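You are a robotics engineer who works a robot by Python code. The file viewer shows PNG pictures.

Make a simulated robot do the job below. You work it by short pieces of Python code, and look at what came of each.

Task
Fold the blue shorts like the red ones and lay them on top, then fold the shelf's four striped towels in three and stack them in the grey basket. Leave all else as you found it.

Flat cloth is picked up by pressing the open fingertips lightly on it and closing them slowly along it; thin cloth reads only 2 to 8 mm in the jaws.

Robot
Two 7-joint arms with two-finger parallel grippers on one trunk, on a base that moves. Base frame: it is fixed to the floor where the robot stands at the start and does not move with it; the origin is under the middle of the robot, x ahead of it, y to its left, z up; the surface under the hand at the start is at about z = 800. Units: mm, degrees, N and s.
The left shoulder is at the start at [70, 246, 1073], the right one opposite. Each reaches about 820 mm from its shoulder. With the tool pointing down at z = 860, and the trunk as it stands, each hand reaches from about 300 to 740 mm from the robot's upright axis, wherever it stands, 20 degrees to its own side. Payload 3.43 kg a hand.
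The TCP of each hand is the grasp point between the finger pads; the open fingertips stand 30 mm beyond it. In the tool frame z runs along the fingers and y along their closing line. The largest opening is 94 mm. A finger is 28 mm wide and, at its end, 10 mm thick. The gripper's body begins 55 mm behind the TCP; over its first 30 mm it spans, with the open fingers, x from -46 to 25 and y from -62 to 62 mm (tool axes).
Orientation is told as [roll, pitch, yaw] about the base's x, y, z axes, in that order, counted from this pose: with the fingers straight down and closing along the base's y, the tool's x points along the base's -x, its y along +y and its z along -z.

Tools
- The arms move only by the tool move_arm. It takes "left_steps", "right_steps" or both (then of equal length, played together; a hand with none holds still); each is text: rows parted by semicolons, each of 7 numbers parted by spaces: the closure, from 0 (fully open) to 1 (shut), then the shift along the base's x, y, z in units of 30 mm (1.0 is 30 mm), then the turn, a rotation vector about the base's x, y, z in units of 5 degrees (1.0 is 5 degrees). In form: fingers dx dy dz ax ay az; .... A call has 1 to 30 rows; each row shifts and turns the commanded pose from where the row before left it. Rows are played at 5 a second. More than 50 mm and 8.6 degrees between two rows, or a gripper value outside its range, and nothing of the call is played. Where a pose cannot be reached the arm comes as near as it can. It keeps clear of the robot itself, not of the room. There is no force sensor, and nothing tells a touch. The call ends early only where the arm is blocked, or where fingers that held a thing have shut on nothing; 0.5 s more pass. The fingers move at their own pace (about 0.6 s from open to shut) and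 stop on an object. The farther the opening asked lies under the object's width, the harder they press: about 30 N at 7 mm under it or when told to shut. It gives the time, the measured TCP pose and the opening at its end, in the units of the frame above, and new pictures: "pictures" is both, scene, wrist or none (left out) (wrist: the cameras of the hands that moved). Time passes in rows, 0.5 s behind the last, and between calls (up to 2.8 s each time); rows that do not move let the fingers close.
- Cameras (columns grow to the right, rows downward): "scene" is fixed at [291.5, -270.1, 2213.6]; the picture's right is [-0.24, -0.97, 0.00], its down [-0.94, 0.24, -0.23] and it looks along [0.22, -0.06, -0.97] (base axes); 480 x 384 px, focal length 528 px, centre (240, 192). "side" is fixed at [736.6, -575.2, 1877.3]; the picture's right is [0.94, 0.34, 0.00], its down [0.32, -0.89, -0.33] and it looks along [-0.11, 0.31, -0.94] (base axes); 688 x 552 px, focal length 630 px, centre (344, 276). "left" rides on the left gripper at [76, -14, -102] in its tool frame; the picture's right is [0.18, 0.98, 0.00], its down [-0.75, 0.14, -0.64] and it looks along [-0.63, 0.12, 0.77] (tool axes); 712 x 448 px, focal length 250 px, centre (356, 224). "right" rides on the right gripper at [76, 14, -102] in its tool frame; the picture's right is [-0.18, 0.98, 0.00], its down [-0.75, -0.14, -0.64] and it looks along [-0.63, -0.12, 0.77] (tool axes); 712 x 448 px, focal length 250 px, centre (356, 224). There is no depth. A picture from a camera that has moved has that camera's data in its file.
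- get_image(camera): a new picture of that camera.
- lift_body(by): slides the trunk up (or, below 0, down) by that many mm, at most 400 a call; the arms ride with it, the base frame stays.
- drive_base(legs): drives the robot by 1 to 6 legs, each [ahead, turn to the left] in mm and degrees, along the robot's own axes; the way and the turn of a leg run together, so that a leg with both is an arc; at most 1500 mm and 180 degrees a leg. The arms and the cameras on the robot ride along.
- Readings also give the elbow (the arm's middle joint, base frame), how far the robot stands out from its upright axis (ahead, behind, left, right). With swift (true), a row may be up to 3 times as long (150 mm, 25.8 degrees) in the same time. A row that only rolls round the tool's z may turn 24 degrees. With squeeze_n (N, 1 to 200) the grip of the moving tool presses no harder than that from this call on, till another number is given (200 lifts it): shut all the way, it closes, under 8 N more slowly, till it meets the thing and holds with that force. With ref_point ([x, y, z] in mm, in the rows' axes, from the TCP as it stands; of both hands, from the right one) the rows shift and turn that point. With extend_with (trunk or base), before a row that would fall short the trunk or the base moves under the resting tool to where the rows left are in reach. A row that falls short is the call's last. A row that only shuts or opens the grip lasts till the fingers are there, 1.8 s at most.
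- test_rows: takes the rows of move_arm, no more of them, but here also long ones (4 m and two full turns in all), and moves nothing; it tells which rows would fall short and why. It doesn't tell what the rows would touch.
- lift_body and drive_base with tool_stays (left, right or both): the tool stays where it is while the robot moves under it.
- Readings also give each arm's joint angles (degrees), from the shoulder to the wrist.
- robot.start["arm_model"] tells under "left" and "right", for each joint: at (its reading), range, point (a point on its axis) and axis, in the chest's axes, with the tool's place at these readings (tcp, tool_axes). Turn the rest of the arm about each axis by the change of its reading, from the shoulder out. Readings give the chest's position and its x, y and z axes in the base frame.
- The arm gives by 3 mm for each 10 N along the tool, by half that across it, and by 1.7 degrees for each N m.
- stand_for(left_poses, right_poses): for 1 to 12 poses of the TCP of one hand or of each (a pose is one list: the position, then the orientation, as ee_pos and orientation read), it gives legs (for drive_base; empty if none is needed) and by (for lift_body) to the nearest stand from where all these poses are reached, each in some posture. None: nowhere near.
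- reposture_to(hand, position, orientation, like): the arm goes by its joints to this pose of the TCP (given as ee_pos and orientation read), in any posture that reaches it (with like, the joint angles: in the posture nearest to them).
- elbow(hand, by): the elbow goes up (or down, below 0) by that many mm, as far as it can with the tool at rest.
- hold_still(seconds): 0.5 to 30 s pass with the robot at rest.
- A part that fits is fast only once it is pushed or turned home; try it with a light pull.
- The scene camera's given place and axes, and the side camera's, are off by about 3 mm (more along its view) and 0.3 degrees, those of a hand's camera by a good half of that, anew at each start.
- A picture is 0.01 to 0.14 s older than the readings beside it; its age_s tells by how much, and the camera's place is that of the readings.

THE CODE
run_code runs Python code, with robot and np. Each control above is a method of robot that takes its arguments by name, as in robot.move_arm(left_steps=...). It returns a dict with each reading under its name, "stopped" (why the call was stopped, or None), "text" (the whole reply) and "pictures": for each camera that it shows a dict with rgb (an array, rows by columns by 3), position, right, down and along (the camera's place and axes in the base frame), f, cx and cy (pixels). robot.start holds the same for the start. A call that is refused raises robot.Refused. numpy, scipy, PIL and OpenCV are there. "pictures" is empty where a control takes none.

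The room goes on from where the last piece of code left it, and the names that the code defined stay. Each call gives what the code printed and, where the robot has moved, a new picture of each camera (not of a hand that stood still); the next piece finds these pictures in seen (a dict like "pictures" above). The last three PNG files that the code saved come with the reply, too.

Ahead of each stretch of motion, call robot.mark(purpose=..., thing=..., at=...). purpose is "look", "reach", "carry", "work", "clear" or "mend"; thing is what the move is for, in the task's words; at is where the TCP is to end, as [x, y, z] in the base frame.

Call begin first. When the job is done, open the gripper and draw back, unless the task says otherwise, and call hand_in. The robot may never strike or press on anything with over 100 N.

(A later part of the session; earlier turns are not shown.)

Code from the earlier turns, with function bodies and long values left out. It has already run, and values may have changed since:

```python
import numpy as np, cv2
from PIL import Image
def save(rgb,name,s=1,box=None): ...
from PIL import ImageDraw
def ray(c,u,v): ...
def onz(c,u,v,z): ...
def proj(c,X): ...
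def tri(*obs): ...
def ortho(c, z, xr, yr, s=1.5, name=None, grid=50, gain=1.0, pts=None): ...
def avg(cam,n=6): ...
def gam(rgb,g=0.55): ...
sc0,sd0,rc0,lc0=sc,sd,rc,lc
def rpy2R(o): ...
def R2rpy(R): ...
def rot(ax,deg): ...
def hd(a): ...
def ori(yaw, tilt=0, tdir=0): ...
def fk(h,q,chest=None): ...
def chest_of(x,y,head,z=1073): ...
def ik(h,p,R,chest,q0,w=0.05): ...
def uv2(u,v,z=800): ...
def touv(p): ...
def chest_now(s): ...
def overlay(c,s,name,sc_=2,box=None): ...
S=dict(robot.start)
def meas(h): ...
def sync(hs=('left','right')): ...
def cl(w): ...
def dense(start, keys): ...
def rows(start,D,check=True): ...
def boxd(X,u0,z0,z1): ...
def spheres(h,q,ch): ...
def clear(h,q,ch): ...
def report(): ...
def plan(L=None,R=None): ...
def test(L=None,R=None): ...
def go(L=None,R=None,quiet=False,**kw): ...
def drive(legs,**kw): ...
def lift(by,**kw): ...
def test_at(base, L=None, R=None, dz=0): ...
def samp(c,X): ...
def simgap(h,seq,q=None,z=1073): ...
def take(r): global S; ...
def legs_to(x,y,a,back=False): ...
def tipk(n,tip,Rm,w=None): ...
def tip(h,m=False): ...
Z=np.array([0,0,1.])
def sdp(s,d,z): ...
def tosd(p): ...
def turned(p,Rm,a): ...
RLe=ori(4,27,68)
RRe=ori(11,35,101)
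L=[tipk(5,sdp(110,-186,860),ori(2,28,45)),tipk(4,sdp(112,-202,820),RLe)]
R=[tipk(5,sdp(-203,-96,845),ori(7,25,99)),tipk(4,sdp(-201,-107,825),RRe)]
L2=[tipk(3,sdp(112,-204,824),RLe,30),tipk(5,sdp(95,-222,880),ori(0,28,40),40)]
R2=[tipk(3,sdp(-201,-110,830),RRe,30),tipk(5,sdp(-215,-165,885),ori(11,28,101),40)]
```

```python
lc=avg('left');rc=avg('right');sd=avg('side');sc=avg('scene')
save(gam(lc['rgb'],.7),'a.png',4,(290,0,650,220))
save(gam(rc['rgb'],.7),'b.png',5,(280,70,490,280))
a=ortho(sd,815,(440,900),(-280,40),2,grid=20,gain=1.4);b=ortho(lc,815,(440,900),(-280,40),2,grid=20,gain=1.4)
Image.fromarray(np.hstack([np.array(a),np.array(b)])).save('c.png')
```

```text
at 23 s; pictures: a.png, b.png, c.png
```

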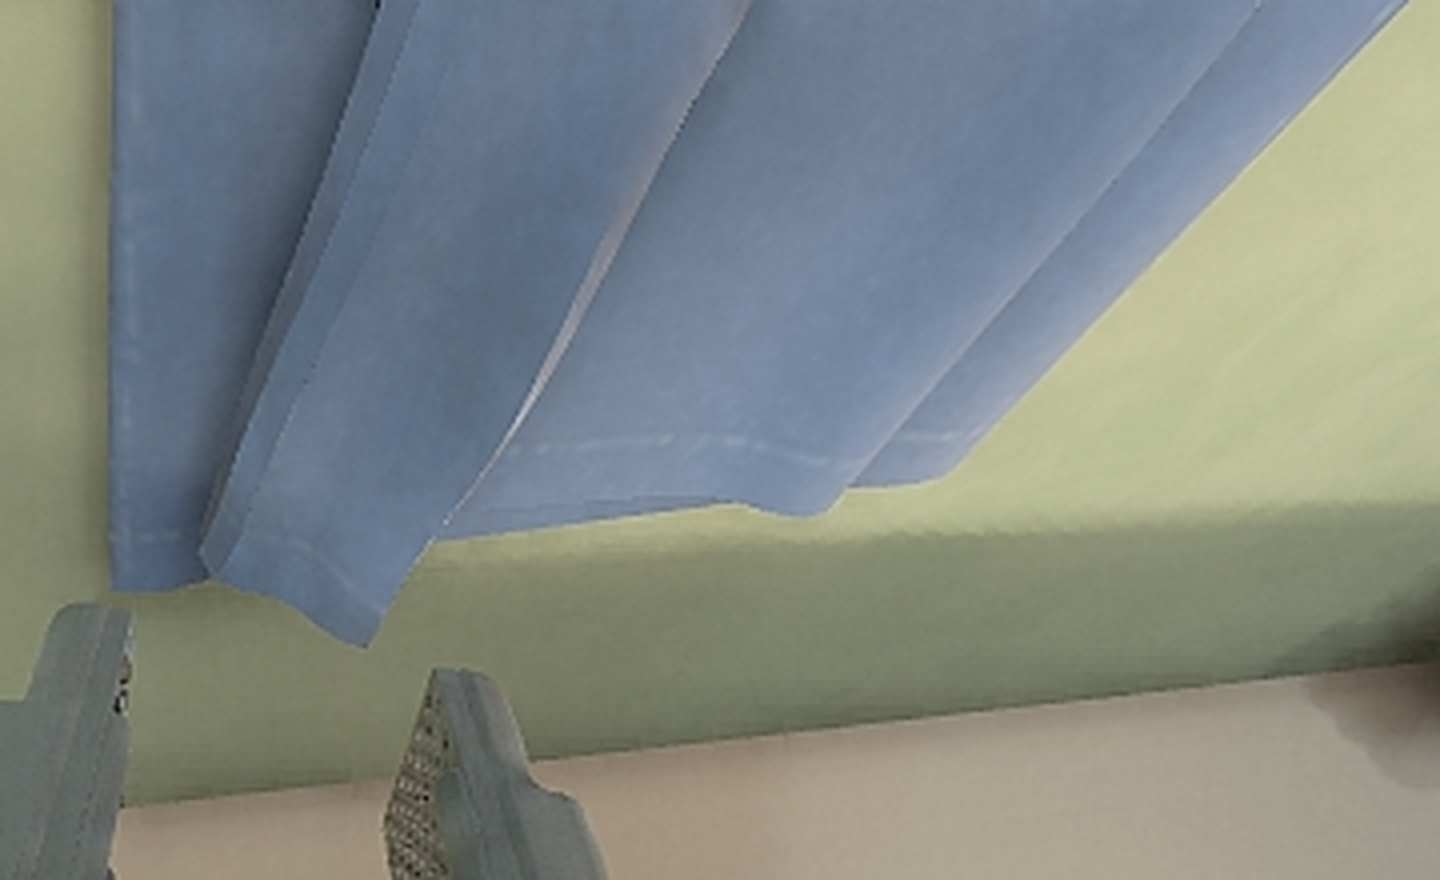

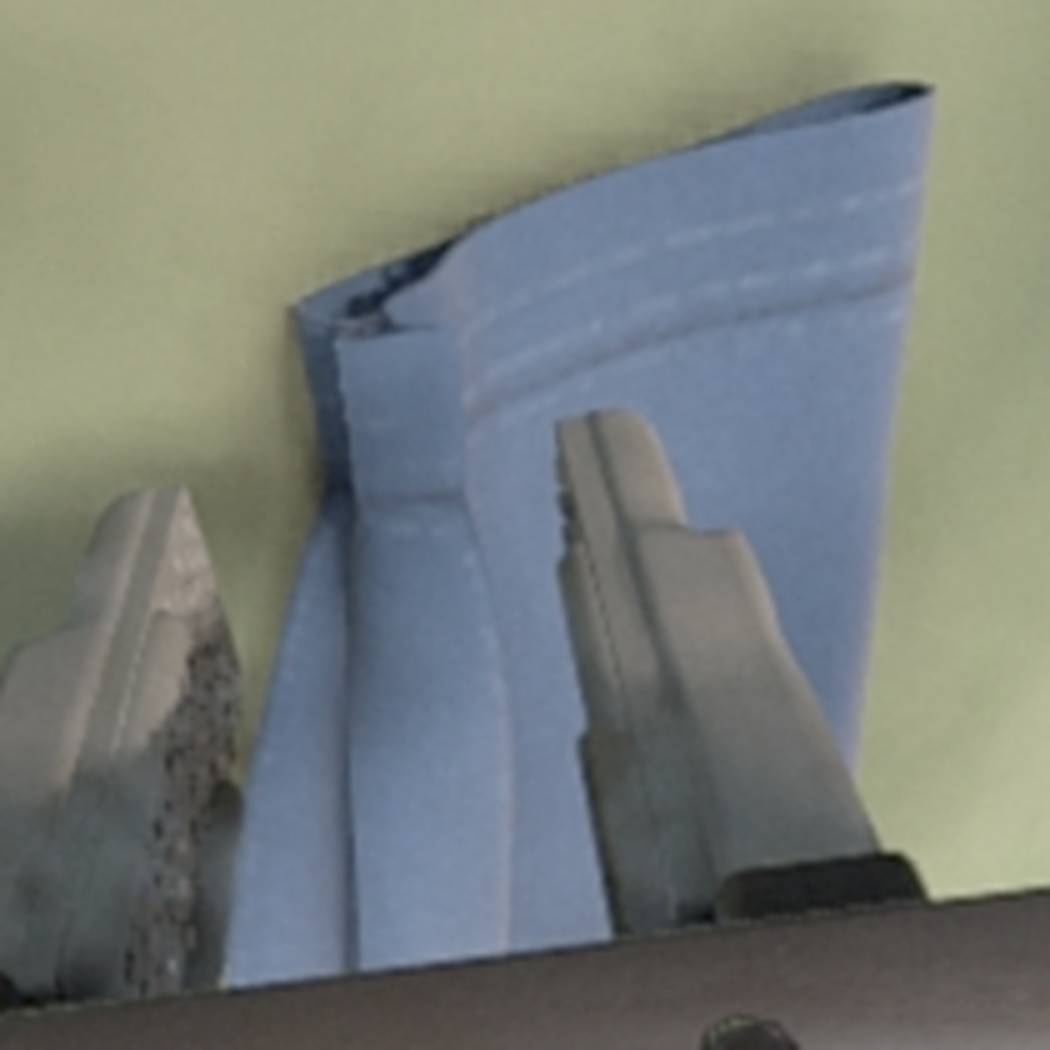

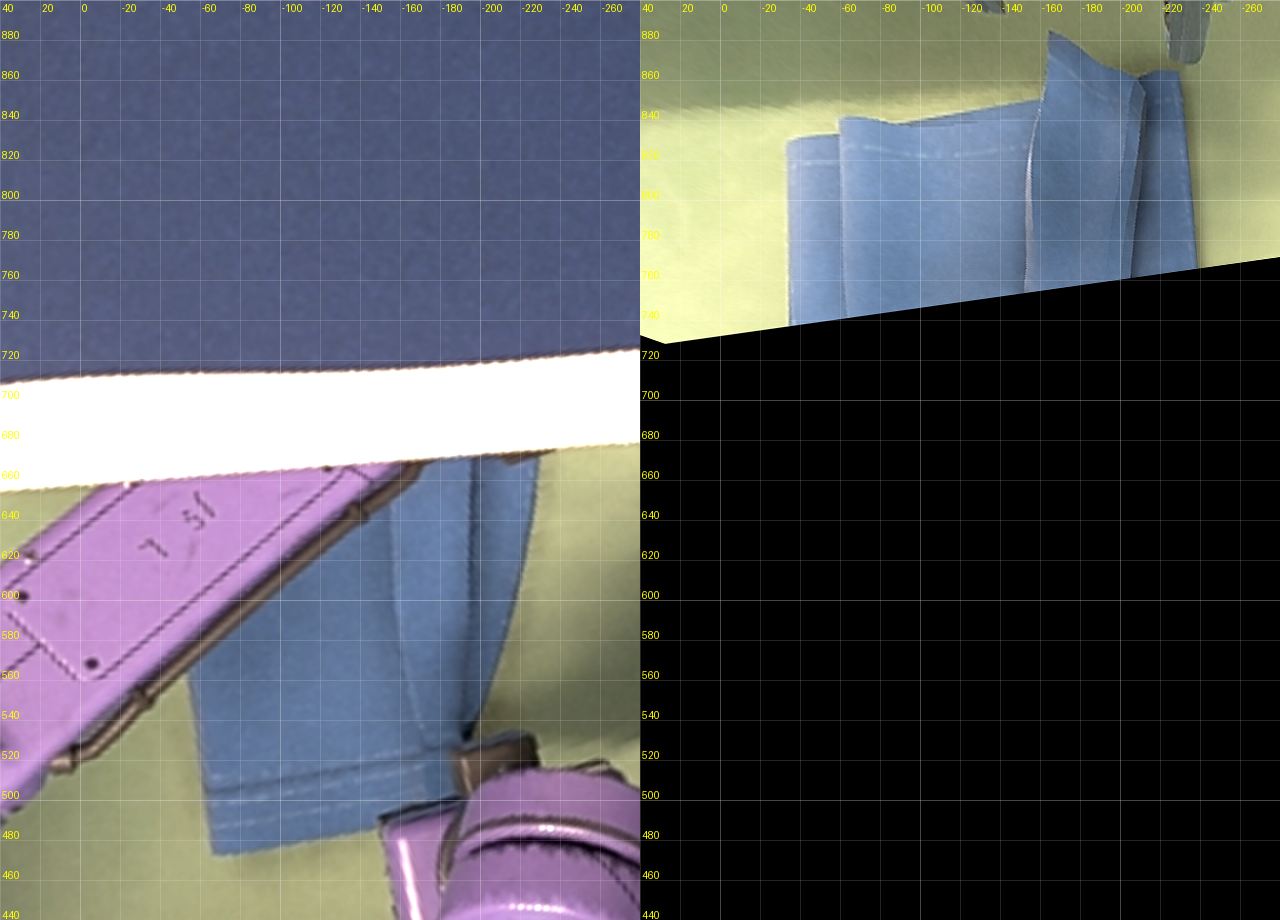

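```python
RLs=ori(0,24,-50);RRs=ori(5,18,-20)
L=[tipk(5,[805,-150,862],ori(0,22,-15),0),tipk(3,[800,-128,835],RLs),tipk(2,[800,-132,816],RLs),tipk(4,[802,-178,818],RLs),tipk(4,[805,-228,834],RLs),tipk(3,[800,-250,868],RLs)]
R=[tipk(5,[570,-160,868],ori(7,14,30),0),tipk(3,[585,-134,838],RRs),tipk(2,[586,-138,817],RRs),tipk(4,[588,-178,819],RRs),tipk(4,[590,-222,835],RRs),tipk(3,[575,-250,872],RRs)]
test(L,R)
b_=tuple(S['robot x, y, heading'])
simgap('left',[(b_,k_[1],k_[2]) for k_ in L],z=1038);simgap('right',[(b_,k_[1],k_[2]) for k_ in R],z=1038)
```

```text
test 21 rows: every row is in reach
(165.6, -100.4, -23.1) [ 794. -147.  890.] err 0 0 reach 460 elbow [ 515.   52. 1255.] gap [25, 212] [144.   8.  14.  97. -28. -38.  67.]
(165.6, -100.4, -23.1) [ 792. -119.  862.] err 0 0 reach 445 elbow [ 545.  132. 1228.] gap [22, 218] [141.  25.  16. 101. -30. -32.  55.]
(165.6, -100.4, -23.1) [ 792. -123.  843.] err 0 0 reach 447 elbow [ 552.  123. 1221.] gap [30, 222] [139.  24.  16. 100. -31. -29.  55.]
(165.6, -100.4, -23.1) [ 794. -169.  845.] err 0 0 reach 467 elbow [ 557.   88. 1215.] gap [31, 225] [135.  18.  20.  95. -28. -30.  58.]
(165.6, -100.4, -23.1) [ 797. -219.  861.] err 0 0 reach 494 elbow [ 557.   55. 1210.] gap [29, 231] [132.  12.  24.  87. -24. -35.  61.]
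(165.6, -100.4, -23.1) [ 792. -241.  895.] err 0 0 reach 503 elbow [ 548.   46. 1220.] gap [18, 226] [134.  10.  26.  85. -21. -41.  64.]
(165.6, -100.4, -23.1) [ 564. -164.  897.] err 0 0 reach 427 elbow [ 368. -473. 1163.] gap [151, 383] [117.   9.  75. 105. -55. -74.  83.]
(165.6, -100.4, -23.1) [ 576. -131.  867.] err 0 0 reach 458 elbow [ 388. -391. 1174.] gap [169, 380] [121.  -8.  70.  97. -57. -78.  95.]
(165.6, -100.4, -23.1) [ 577. -135.  846.] err 0 0 reach 457 elbow [ 392. -392. 1165.] gap [183, 383] [119.  -8.  68.  98. -60. -76.  95.]
(165.6, -100.4, -23.1) [ 579. -175.  848.] err 0 0 reach 439 elbow [ 383. -425. 1169.] gap [183, 389] [119.  -1.  66. 102. -62. -75.  93.]
(165.6, -100.4, -23.1) [ 581. -219.  864.] err 0 0 reach 423 elbow [ 365. -462. 1176.] gap [173, 399] [121.   7.  66. 106. -62. -75.  88.]
(165.6, -100.4, -23.1) [ 566. -247.  901.] err 0 0 reach 401 elbow [ 337. -491. 1195.] gap [164, 390] [125.  14.  67. 112. -58. -78.  86.]
at 23 s; pictures: scene, side
```

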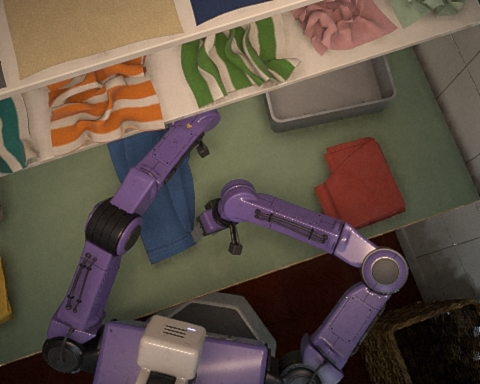

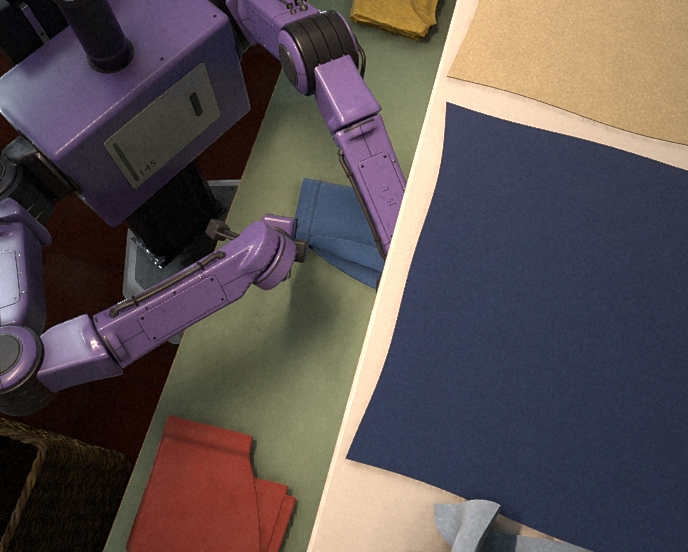

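```python
RLs=ori(0,30,-25)
L=[tipk(5,[800,-150,862],ori(0,30,-5),0),tipk(3,[798,-128,840],RLs),tipk(2,[798,-132,821],RLs),tipk(4,[800,-178,823],RLs),tipk(4,[803,-228,838],RLs),tipk(3,[795,-250,868],RLs)]
R=[tipk(5,[570,-160,868],ori(7,14,30),0),tipk(3,[585,-134,840],RRs),tipk(2,[586,-138,820],RRs),tipk(4,[588,-178,822],RRs),tipk(4,[590,-222,837],RRs),tipk(3,[565,-255,872],RRs)]
simgap('left',[(b_,k_[1],k_[2]) for k_ in L],z=1038)
t=test(L,R)
assert 'every row' in t['text']
robot.mark(purpose='mend',thing='blue shorts',at=list(L[-1][1]))
r=go(L,R)
```

```text
(165.6, -100.4, -23.1) [ 785. -149.  888.] err 0 0 reach 436 elbow [4.760e+02 1.000e+00 1.268e+03] gap [51, 229] [148.  -5.   9. 103. -32. -26.  73.]
(165.6, -100.4, -23.1) [ 784. -122.  866.] err 0 0 reach 413 elbow [ 502.   54. 1266.] gap [49, 211] [148.   6.   7. 109. -38. -14.  65.]
(165.6, -100.4, -23.1) [ 784. -126.  847.] err 0 0 reach 416 elbow [ 507.   39. 1258.] gap [53, 215] [145.   4.   6. 108. -38. -11.  66.]
(165.6, -100.4, -23.1) [ 786. -172.  849.] err 0 0 reach 440 elbow [ 508.   12. 1248.] gap [56, 223] [142.  -1.  10. 102. -35. -15.  69.]
(165.6, -100.4, -23.1) [ 789. -222.  864.] err 0 0 reach 470 elbow [ 508.   -8. 1239.] gap [57, 232] [140.  -4.  14.  94. -31. -22.  72.]
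(165.6, -100.4, -23.1) [ 781. -244.  894.] err 0 0 reach 477 elbow [ 498.   -8. 1247.] gap [49, 231] [142.  -4.  18.  92. -28. -28.  74.]
test 21 rows: every row is in reach
t 28.2 base [165.6, -100.4, -23.1] chest z 1037.8 stopped None
  left [781.6, -243.6, 894.4] [-13.6, -27.2, 3.2] open 0.0 err [0.2 0.1 0.4] 0.3 elbow [500.0, -5.0, 1247.0] q [142, -3, 18, 92, -31, -29, 76] shelf gap [48, 230]
  right [556.4, -252.4, 900.9] [-7.7, -16.3, 6.2] open 0.0 err [ 0.1 -0.6  0.4] 0.2 elbow [329.0, -495.0, 1202.0] q [127, 16, 66, 114, -58, -76, 86] shelf gap [173, 394]
  wall 12
at 28 s; pictures: scene, right, left, side
```

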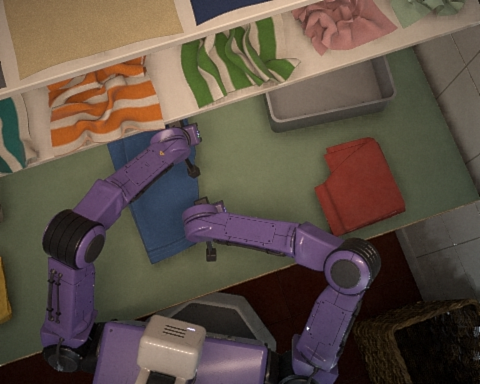

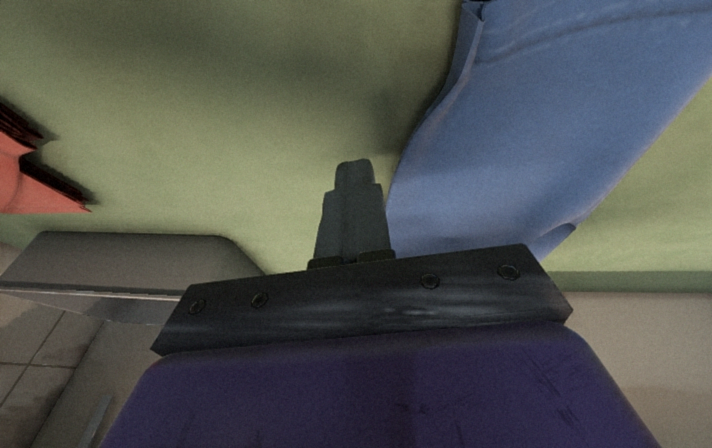

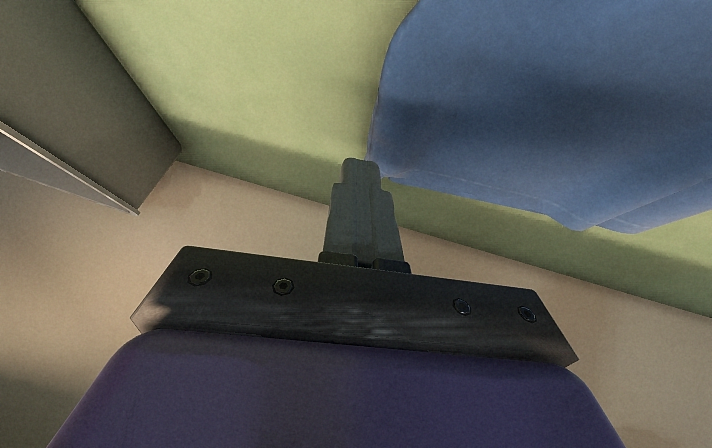

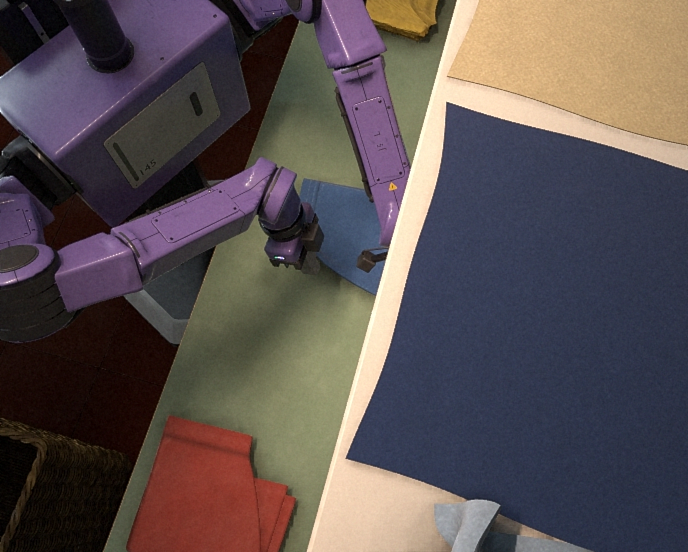

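```python
lc=avg('left');rc=avg('right');sd=avg('side');sc=avg('scene')
save(gam(rc['rgb'],.7),'a.png',4,(370,0,712,280))
ims=[ortho(c_,815,(440,900),(-300,20),1.6,grid=20,gain=1.4) for c_ in (sc,rc,lc)]
Image.fromarray(np.hstack([np.array(a) for a in ims])).save('c.png')
save(gam(lc['rgb'],.7),'b.png',3.5,(330,0,712,260))
```

```text
at 28 s; pictures: a.png, c.png, b.png
```

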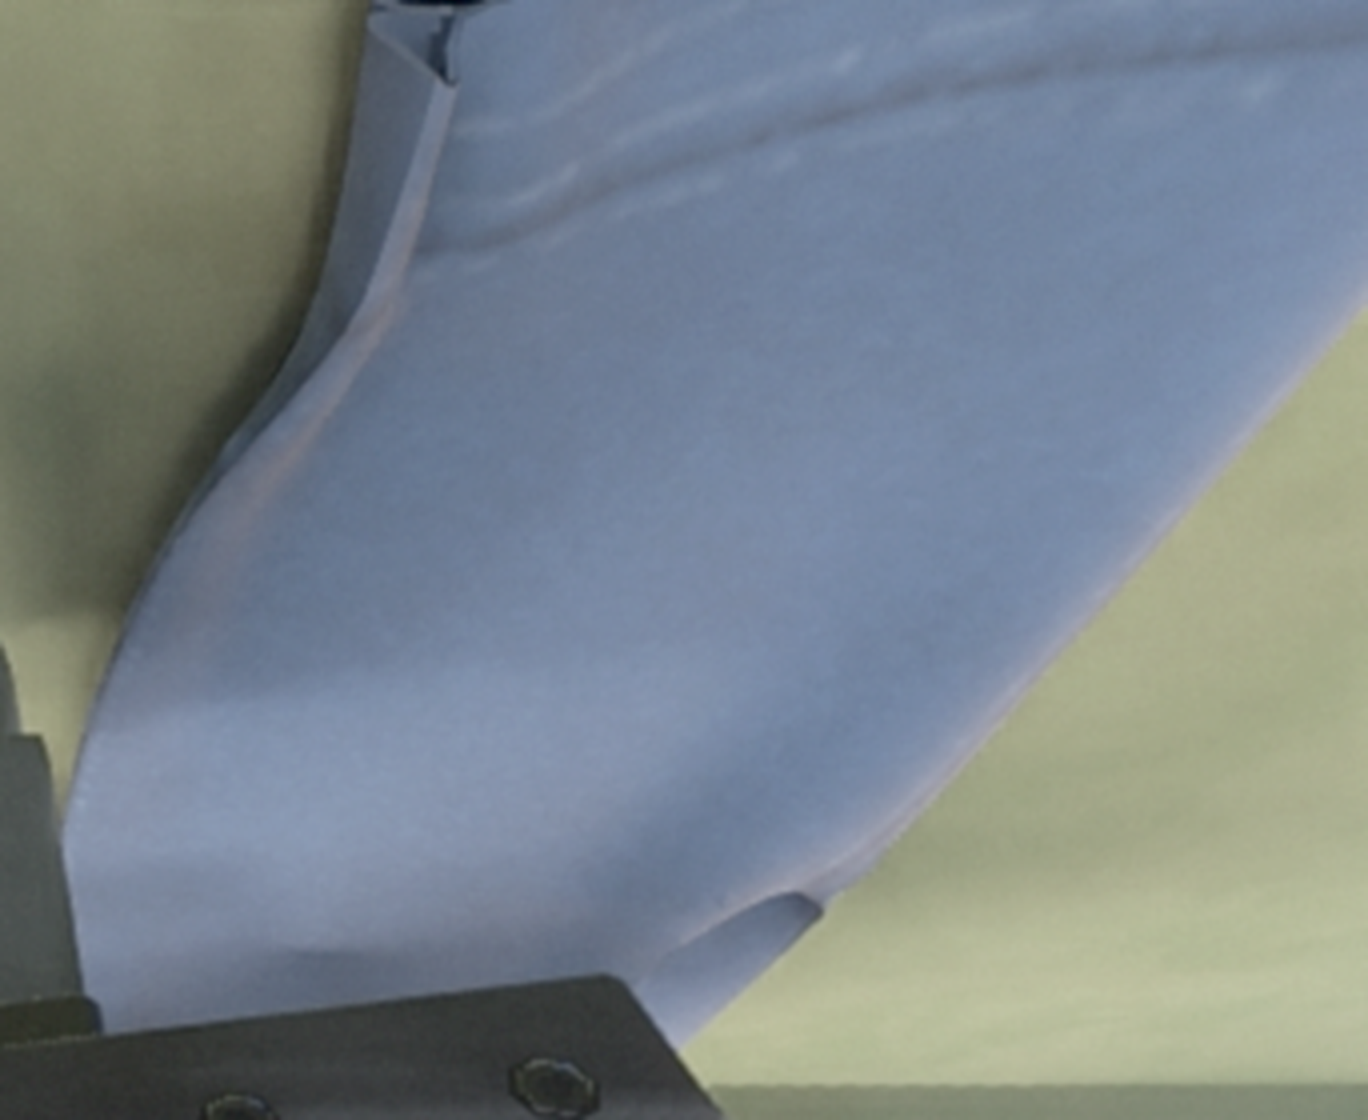

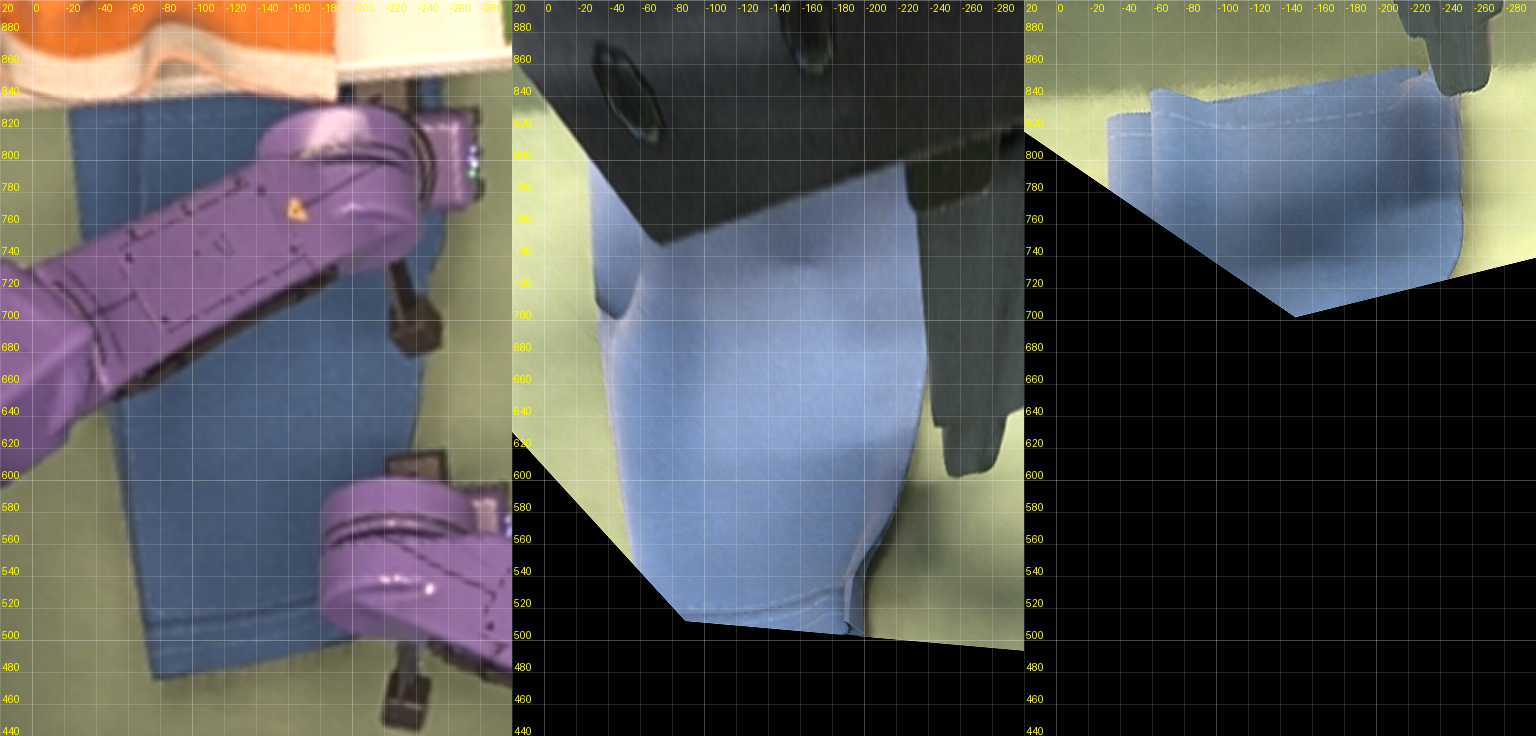

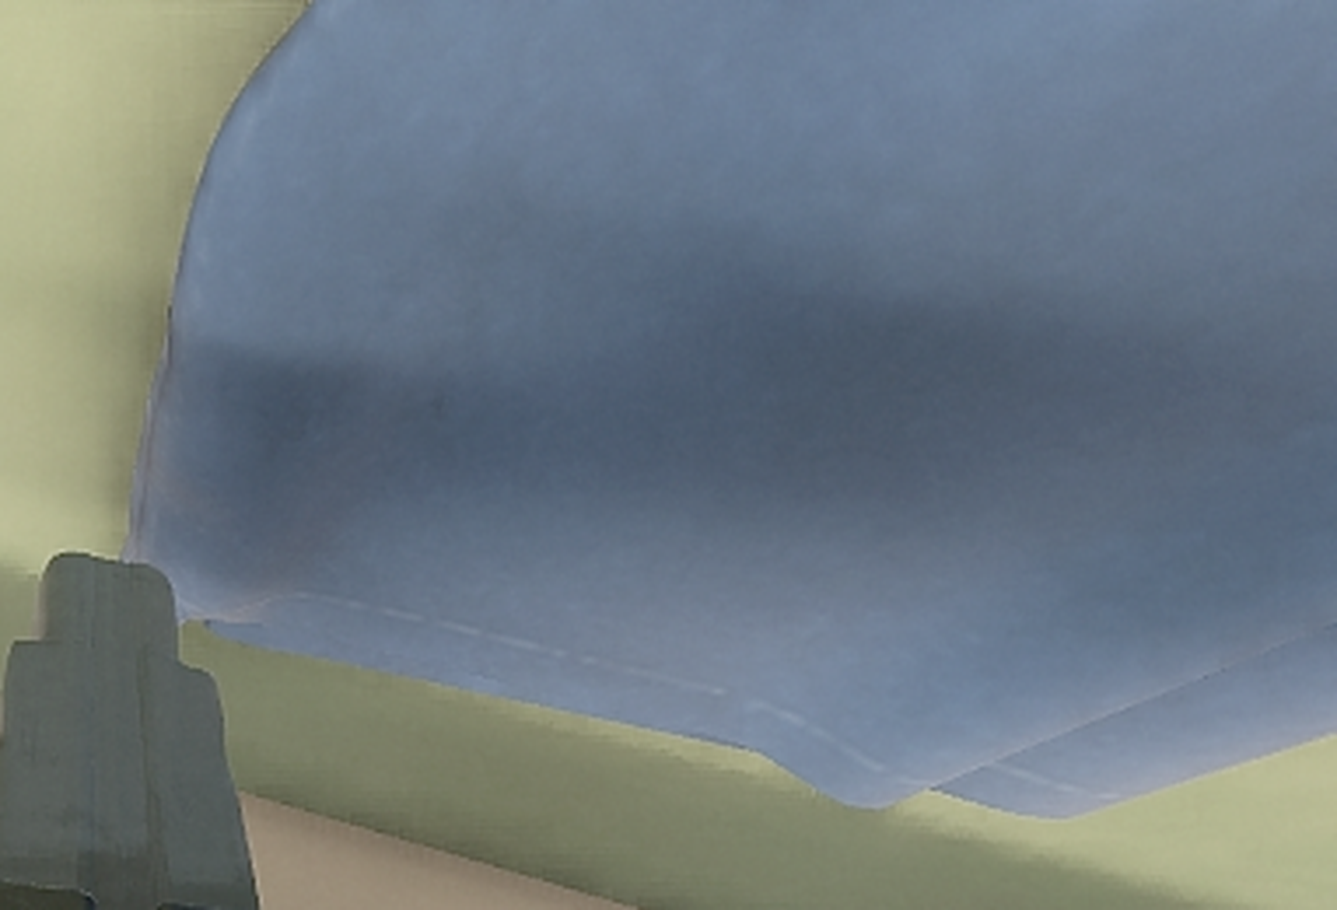

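```python
def pinch_keys(edge,nhead,yaw,w=48,gap=8,t0=8,t1=15,press=2.0,zt=800,wend=14):
    # edge point, heading of the outward normal; returns the keys to set down, and to close
    n=hd(nhead);e=np.array([edge[0],edge[1],0.])
    Ra=ori(yaw,t0,nhead+180);Rb=ori(yaw,t1,nhead+180)
    c=e+(gap-w/2)*n;z0=zt+(w/2+8)*np.sin(np.radians(t0))-press
    inner=c-(w/2)*n;zi=z0+(w/2)*np.sin(np.radians(t0))
    c1=inner+(wend/2+2)*n;z1=zi-(wend/2)*np.sin(np.radians(t1))-.5
    return c+Z*z0,Ra,c1+Z*z1,Rb
pR0,RRa,pR1,RRb=pinch_keys((492,-158),191,-79,t0=8,t1=15)
pL0,RLa,pL1,RLb=pinch_keys((844,-138),10,-80,t0=6,t1=12)
print(pR0,pR1,pL0,pL1)
L=[tipk(7,[815,-180,862],ori(-42,12,-15),30),tipk(7,pL0+Z*30,RLa,48),tipk(3,pL0+Z*6,RLa),tipk(2,pL0,RLa)]
R=[tipk(7,[530,-200,872],ori(-38,6,-5),30),tipk(7,pR0+Z*36,RRa,48),tipk(3,pR0+Z*7,RRa),tipk(2,pR0,RRa)]
Lc=[tipk(5,pL1,RLb,14),tipk(1,pL1,RLb,0),tipk(2,pL1,RLb,0)]
Rc=[tipk(5,pR1,RRb,16),tipk(1,pR1,RRb,0),tipk(2,pR1,RRb,0)]
test(L+Lc,R+Rc)
simgap('left',[(b_,k_[1],k_[2]) for k_ in L+Lc[:1]],z=1038);simgap('right',[(b_,k_[1],k_[2]) for k_ in R+Rc[:1]],z=1038)
```

```text
[ 507.70603494 -154.94705607  802.45353923] [ 522.43044269 -152.08492114  803.48196034] [ 828.24307595 -140.77837084  801.34491082] [ 813.47095966 -143.38309351  801.89821211]
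test 27 rows: every row is in reach
(165.6, -100.4, -23.1) [ 809. -178.  891.] err 0 0 reach 520 elbow [ 560.   59. 1207.] gap [8, 233] [131.  14.  28.  79. -25. -63.  30.]
(165.6, -100.4, -23.1) [ 831. -140.  861.] err 0 0 reach 575 elbow [ 600.   70. 1134.] gap [29, 291] [115.  20.  39.  58. -15. -90. -12.]
(165.6, -100.4, -23.1) [ 831. -140.  837.] err 0 0 reach 575 elbow [ 603.   68. 1124.] gap [34, 301] [112.  20.  39.  58. -16. -87. -13.]
(165.6, -100.4, -23.1) [ 831. -140.  831.] err 0 0 reach 575 elbow [ 604.   67. 1121.] gap [36, 304] [112.  20.  39.  58. -17. -86. -13.]
(165.6, -100.4, -23.1) [ 820. -142.  831.] err 0 0 reach 582 elbow [ 606.   65. 1111.] gap [41, 312] [110.  19.  41.  55. -11. -93. -13.]
(165.6, -100.4, -23.1) [ 527. -200.  902.] err 0 0 reach 409 elbow [ 333. -450. 1227.] gap [161, 382] [133.   7.  64. 110. -38. -71. 120.]
(165.6, -100.4, -23.1) [ 504. -156.  868.] err 0 0 reach 395 elbow [ 321. -377. 1260.] gap [201, 381] [144.  -5.  58. 113. -33. -51. 156.]
(165.6, -100.4, -23.1) [ 504. -156.  839.] err 0 0 reach 395 elbow [ 332. -365. 1250.] gap [218, 375] [142.  -9.  56. 113. -37. -46. 157.]
(165.6, -100.4, -23.1) [ 504. -156.  832.] err 0 0 reach 395 elbow [ 335. -362. 1248.] gap [223, 374] [141.  -9.  55. 113. -38. -45. 157.]
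(165.6, -100.4, -23.1) [ 515. -154.  832.] err 0 0 reach 385 elbow [ 321. -343. 1260.] gap [234, 378] [146. -12.  53. 116. -45. -35. 160.]
at 28 s; pictures: scene, side
```

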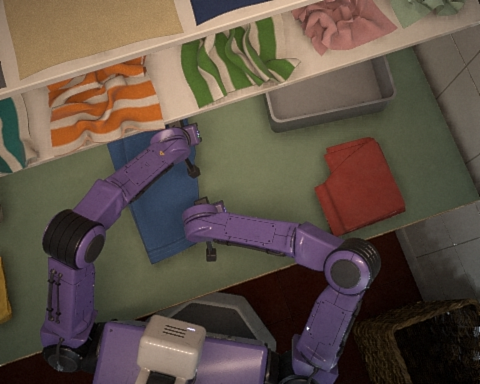

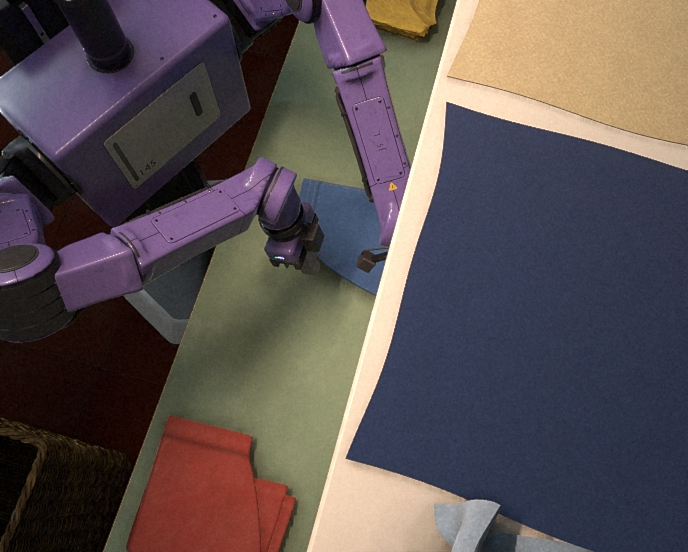

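```python
def incam(c,ch):
    cp,cR=ch;return dict(c,position=cR.T@(c['position']-cp),right=cR.T@c['right'],down=cR.T@c['down'],along=cR.T@c['along'])
print('chest corner',tri((incam(sd,chest_now(robot.start)),90,131.8),(incam(sd,chest_now(S)),113,224)))
L=[tipk(5,[822,-215,850],ori(-22,24,-20),20),tipk(5,[828,-165,842],ori(-55,9,-10),40),tipk(4,pL0+Z*28,RLa,48),tipk(3,pL0+Z*6,RLa),tipk(2,pL0,RLa)]
test(L+Lc,R+Rc)
simgap('left',[(b_,k_[1],k_[2]) for k_ in L+Lc[:1]],z=1038)
save(gam(sd['rgb'],.6),'a.png',3,(0,0,330,360))
```

```text
chest corner (array([ 116.3, -160.5, -152.7]), [2.7, 2.7])
Traceback (most recent call last):
  File "code28", line 6, in <module>
    test(L+Lc,R+Rc)
    ~~~~^^^^^^^^^^^
  File "code8", line 61, in test
    for h in D: rows(CMD[h],D[h])
                ~~~~^^^^^^^^^^^^^
  File "code8", line 27, in rows
    if check: assert np.linalg.norm(d)<=49.8 and np.linalg.norm(a)<=8.55,('row too long',len(out),np.linalg.norm(d),np.linalg.norm(a))
                     ^^^^^^^^^^^^^^^^^^^^^^^^^^^^^^^^^^^^^^^^^^^^^^^^^^^
AssertionError: ('row too long', 11, np.float64(8.159402059309164), np.float64(8.786098182090573))
at 28 s; pictures: none, as the robot has not moved
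```

```python
L=[tipk(5,[822,-215,850],ori(-22,24,-20),20),tipk(6,[828,-165,842],ori(-55,9,-10),40),tipk(5,pL0+Z*28,RLa,48),tipk(3,pL0+Z*6,RLa),tipk(2,pL0,RLa)]
R=[tipk(8,[530,-200,872],ori(-38,6,-5),30),tipk(8,pR0+Z*36,RRa,48),tipk(3,pR0+Z*7,RRa),tipk(2,pR0,RRa)]
test(L+Lc,R+Rc)
simgap('left',[(b_,k_[1],k_[2]) for k_ in L+Lc[:1]],z=1038)
```

```text
test 29 rows: every row is in reach
(165.6, -100.4, -23.1) [ 811. -211.  877.] err 0 0 reach 500 elbow [ 541.   28. 1221.] gap [28, 229] [135.   6.  22.  85. -34. -41.  53.]
(165.6, -100.4, -23.1) [ 823. -164.  872.] err 0 0 reach 534 elbow [ 577.   66. 1182.] gap [18, 250] [126.  17.  31.  74. -27. -68.  16.]
(165.6, -100.4, -23.1) [ 831. -140.  859.] err 0 0 reach 575 elbow [ 601.   71. 1132.] gap [30, 293] [114.  20.  40.  58. -15. -90. -11.]
(165.6, -100.4, -23.1) [ 831. -140.  837.] err 0 0 reach 575 elbow [ 603.   69. 1122.] gap [35, 302] [112.  20.  40.  58. -17. -87. -12.]
(165.6, -100.4, -23.1) [ 831. -140.  831.] err 0 0 reach 575 elbow [ 604.   68. 1119.] gap [36, 305] [112.  20.  40.  58. -17. -87. -13.]
(165.6, -100.4, -23.1) [ 820. -142.  831.] err 0 0 reach 582 elbow [ 606.   66. 1110.] gap [42, 313] [109.  20.  42.  55. -11. -93. -12.]
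at 28 s; pictures: scene, side
```

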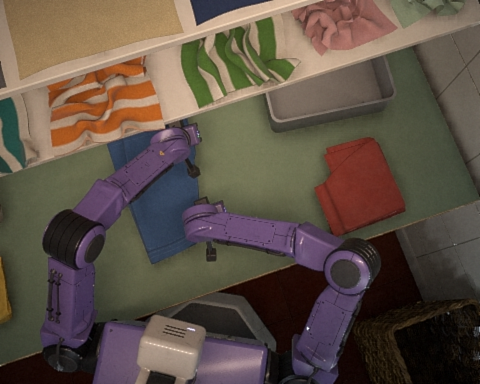

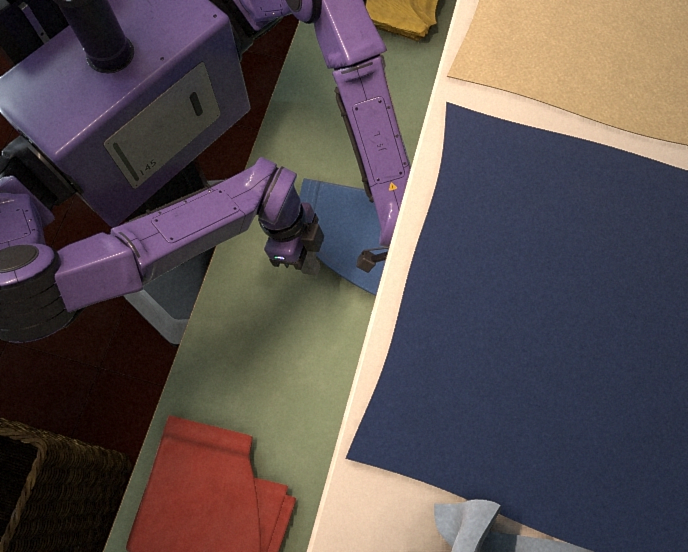

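```python
robot.mark(purpose='reach',thing='blue shorts',at=list(L[-1][1]))
lift(-25)
L[0]=tipk(5,[822,-215,846],ori(-22,24,-20),20)
t=test(L,R);assert 'every row' in t['text']
r=go(L,R)
print(tip('left',1),tip('right',1))
```

```text
t 29.1 base [165.6, -100.4, -23.1] chest z 1012.3 stopped None
  left [781.4, -243.6, 870.0] [-13.6, -27.2, 3.3] open 0.0 err [0. 0. 0.] 0.0 elbow [501.0, -3.0, 1222.0] q [142, -3, 19, 92, -31, -29, 76] shelf gap [67, 250]
  right [556.3, -252.1, 876.2] [-7.7, -16.3, 6.1] open 0.0 err [0. 0. 0.] 0.0 elbow [329.0, -495.0, 1176.0] q [127, 16, 66, 114, -58, -77, 86] shelf gap [187, 416]
test 21 rows: every row is in reach
  ! stopped in row 10 (left hand) the arm was blocked; the commanded pose is now the measured one
time_s: 32.2
left_ee_pos: [801.9, -192.8, 861.1]
left_orientation: [4.9, -16.0, -39.4]
left_opening: 36.4
left_joint angles: [132.6, 14.1, 28.7, 83.8, -32.1, -54.5, 36.0]
left_elbow: [557.0, 61.0, 1186.0]
right_ee_pos: [526.6, -201.6, 900.4]
right_orientation: [3.2, -5.5, -37.6]
right_opening: 34.3
right_joint angles: [135.8, 8.0, 65.2, 109.0, -34.1, -73.7, 118.6]
right_elbow: [322.0, -450.0, 1212.0]
left joints allow a turn about the tool's z of: [230.0, -170.0]
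right joints allow a turn about the tool's z of: [100.0, -350.0]
trunk travel left (down, up): [-593.0, 247.0]
robot x, y, heading: [165.3, -100.3, -23.1]
stands out: [650.0, 270.0, 380.0, 330.0]
chest position: [164.5, -101.2, 1012.6]
chest axes: [[0.9195, -0.393, 0.0004], [0.393, 0.9195, 0.0006], [-0.0006, -0.0004, 1.0]]
stopped in row 10 (left hand): the arm was blocked; the commanded pose is now the measured one
t 32.2 base [165.3, -100.3, -23.1] chest z 1012.6 stopped stopped in row 10 (left hand): the arm was blocked; the commanded pose is now the measured one
  left [801.9, -192.8, 861.1] [4.9, -16.0, -39.4] open 36.4 err [-29.4 -52.6  29.9] 46.2 elbow [557.0, 61.0, 1186.0] q [133, 14, 29, 84, -32, -54, 36] shelf gap [37, 253]
  right [526.6, -201.6, 900.4] [3.2, -5.5, -37.6] open 34.3 err [ 23.  -45.9  68.2] 41.8 elbow [322.0, -450.0, 1212.0] q [136, 8, 65, 109, -34, -74, 119] shelf gap [163, 384]
Traceback (most recent call last):
  File "code30", line 6, in <module>
    r=go(L,R)
  File "code8", line 72, in go
    print(r['text']);report();raise RuntimeError('stopped')
                              ^^^^^^^^^^^^^^^^^^^^^^^^^^^^^
RuntimeError: stopped
at 32 s; pictures: scene, right, left, side
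```

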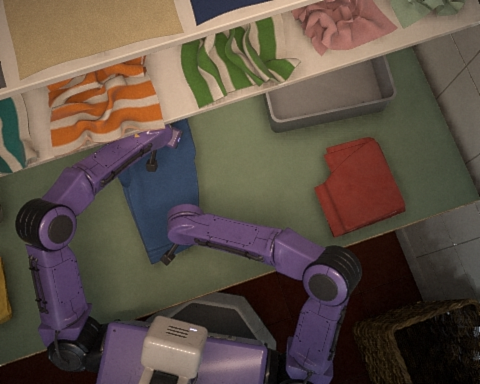

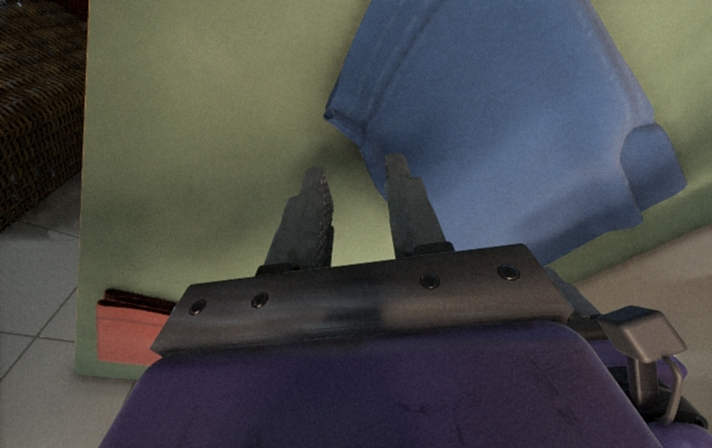

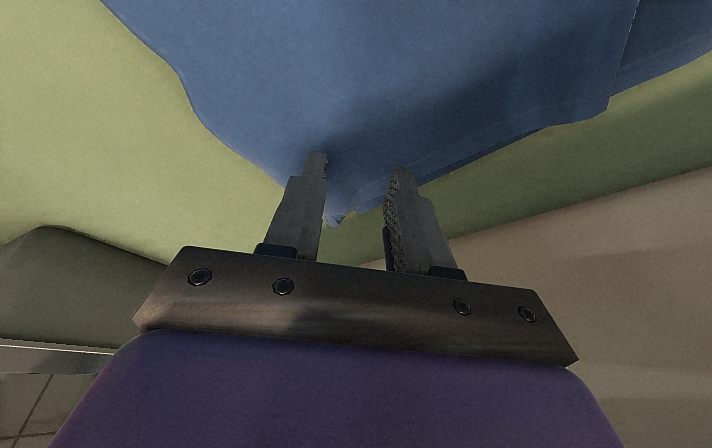

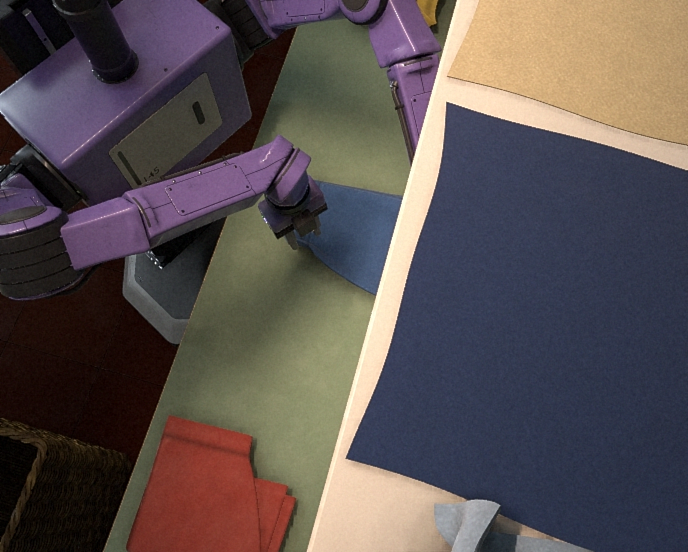

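```python
sync()
sc=avg('scene');sd=avg('side')
a=np.array(Image.fromarray(gam(sc['rgb'],.8)).crop((0,20,320,260)).resize((1280,960),Image.LANCZOS))
I=Image.fromarray(a);d=ImageDraw.Draw(I)
t,Rm,p=fk('left',S['left_joint angles'],chest_now(S))
print(p.round(),t)
for X in (p[3],p[4],p[5],p[6]):
    u=(proj(sc,X)-[0,20])*4;d.ellipse([u[0]-4,u[1]-4,u[0]+4,u[1]+4],fill=(0,255,0))
I.save('a.png')
df=np.abs(sc['rgb'].astype(int)-sc0['rgb'].astype(int)).max(2)
save(np.clip(df*6,0,255).astype(np.uint8),'b.png',2.5)
for s in np.linspace(0,1,9):
    X=p[4]+(p[5]-p[4])*s;print(touv(X).round(),round(X[2]),round(float(boxd(X,675,1195,1215))))
```

```text
[[ 298.   34. 1013.]
 [ 326.   98. 1013.]
 [ 391.   93. 1070.]
 [ 556.   61. 1186.]
 [ 633.  -13. 1155.]
 [ 751. -172. 1043.]
 [ 766. -178.  990.]] [ 801.795429   -192.56083369  860.95313286]
[630. -64.] 1155 61
[643. -85.] 1141 63
[ 656. -106.] 1127 71
[ 669. -127.] 1113 82
[ 682. -148.] 1099 96
[ 695. -169.] 1085 110
[ 709. -190.] 1071 124
[ 722. -211.] 1057 138
[ 735. -232.] 1043 152
at 32 s; pictures: a.png, b.png
```

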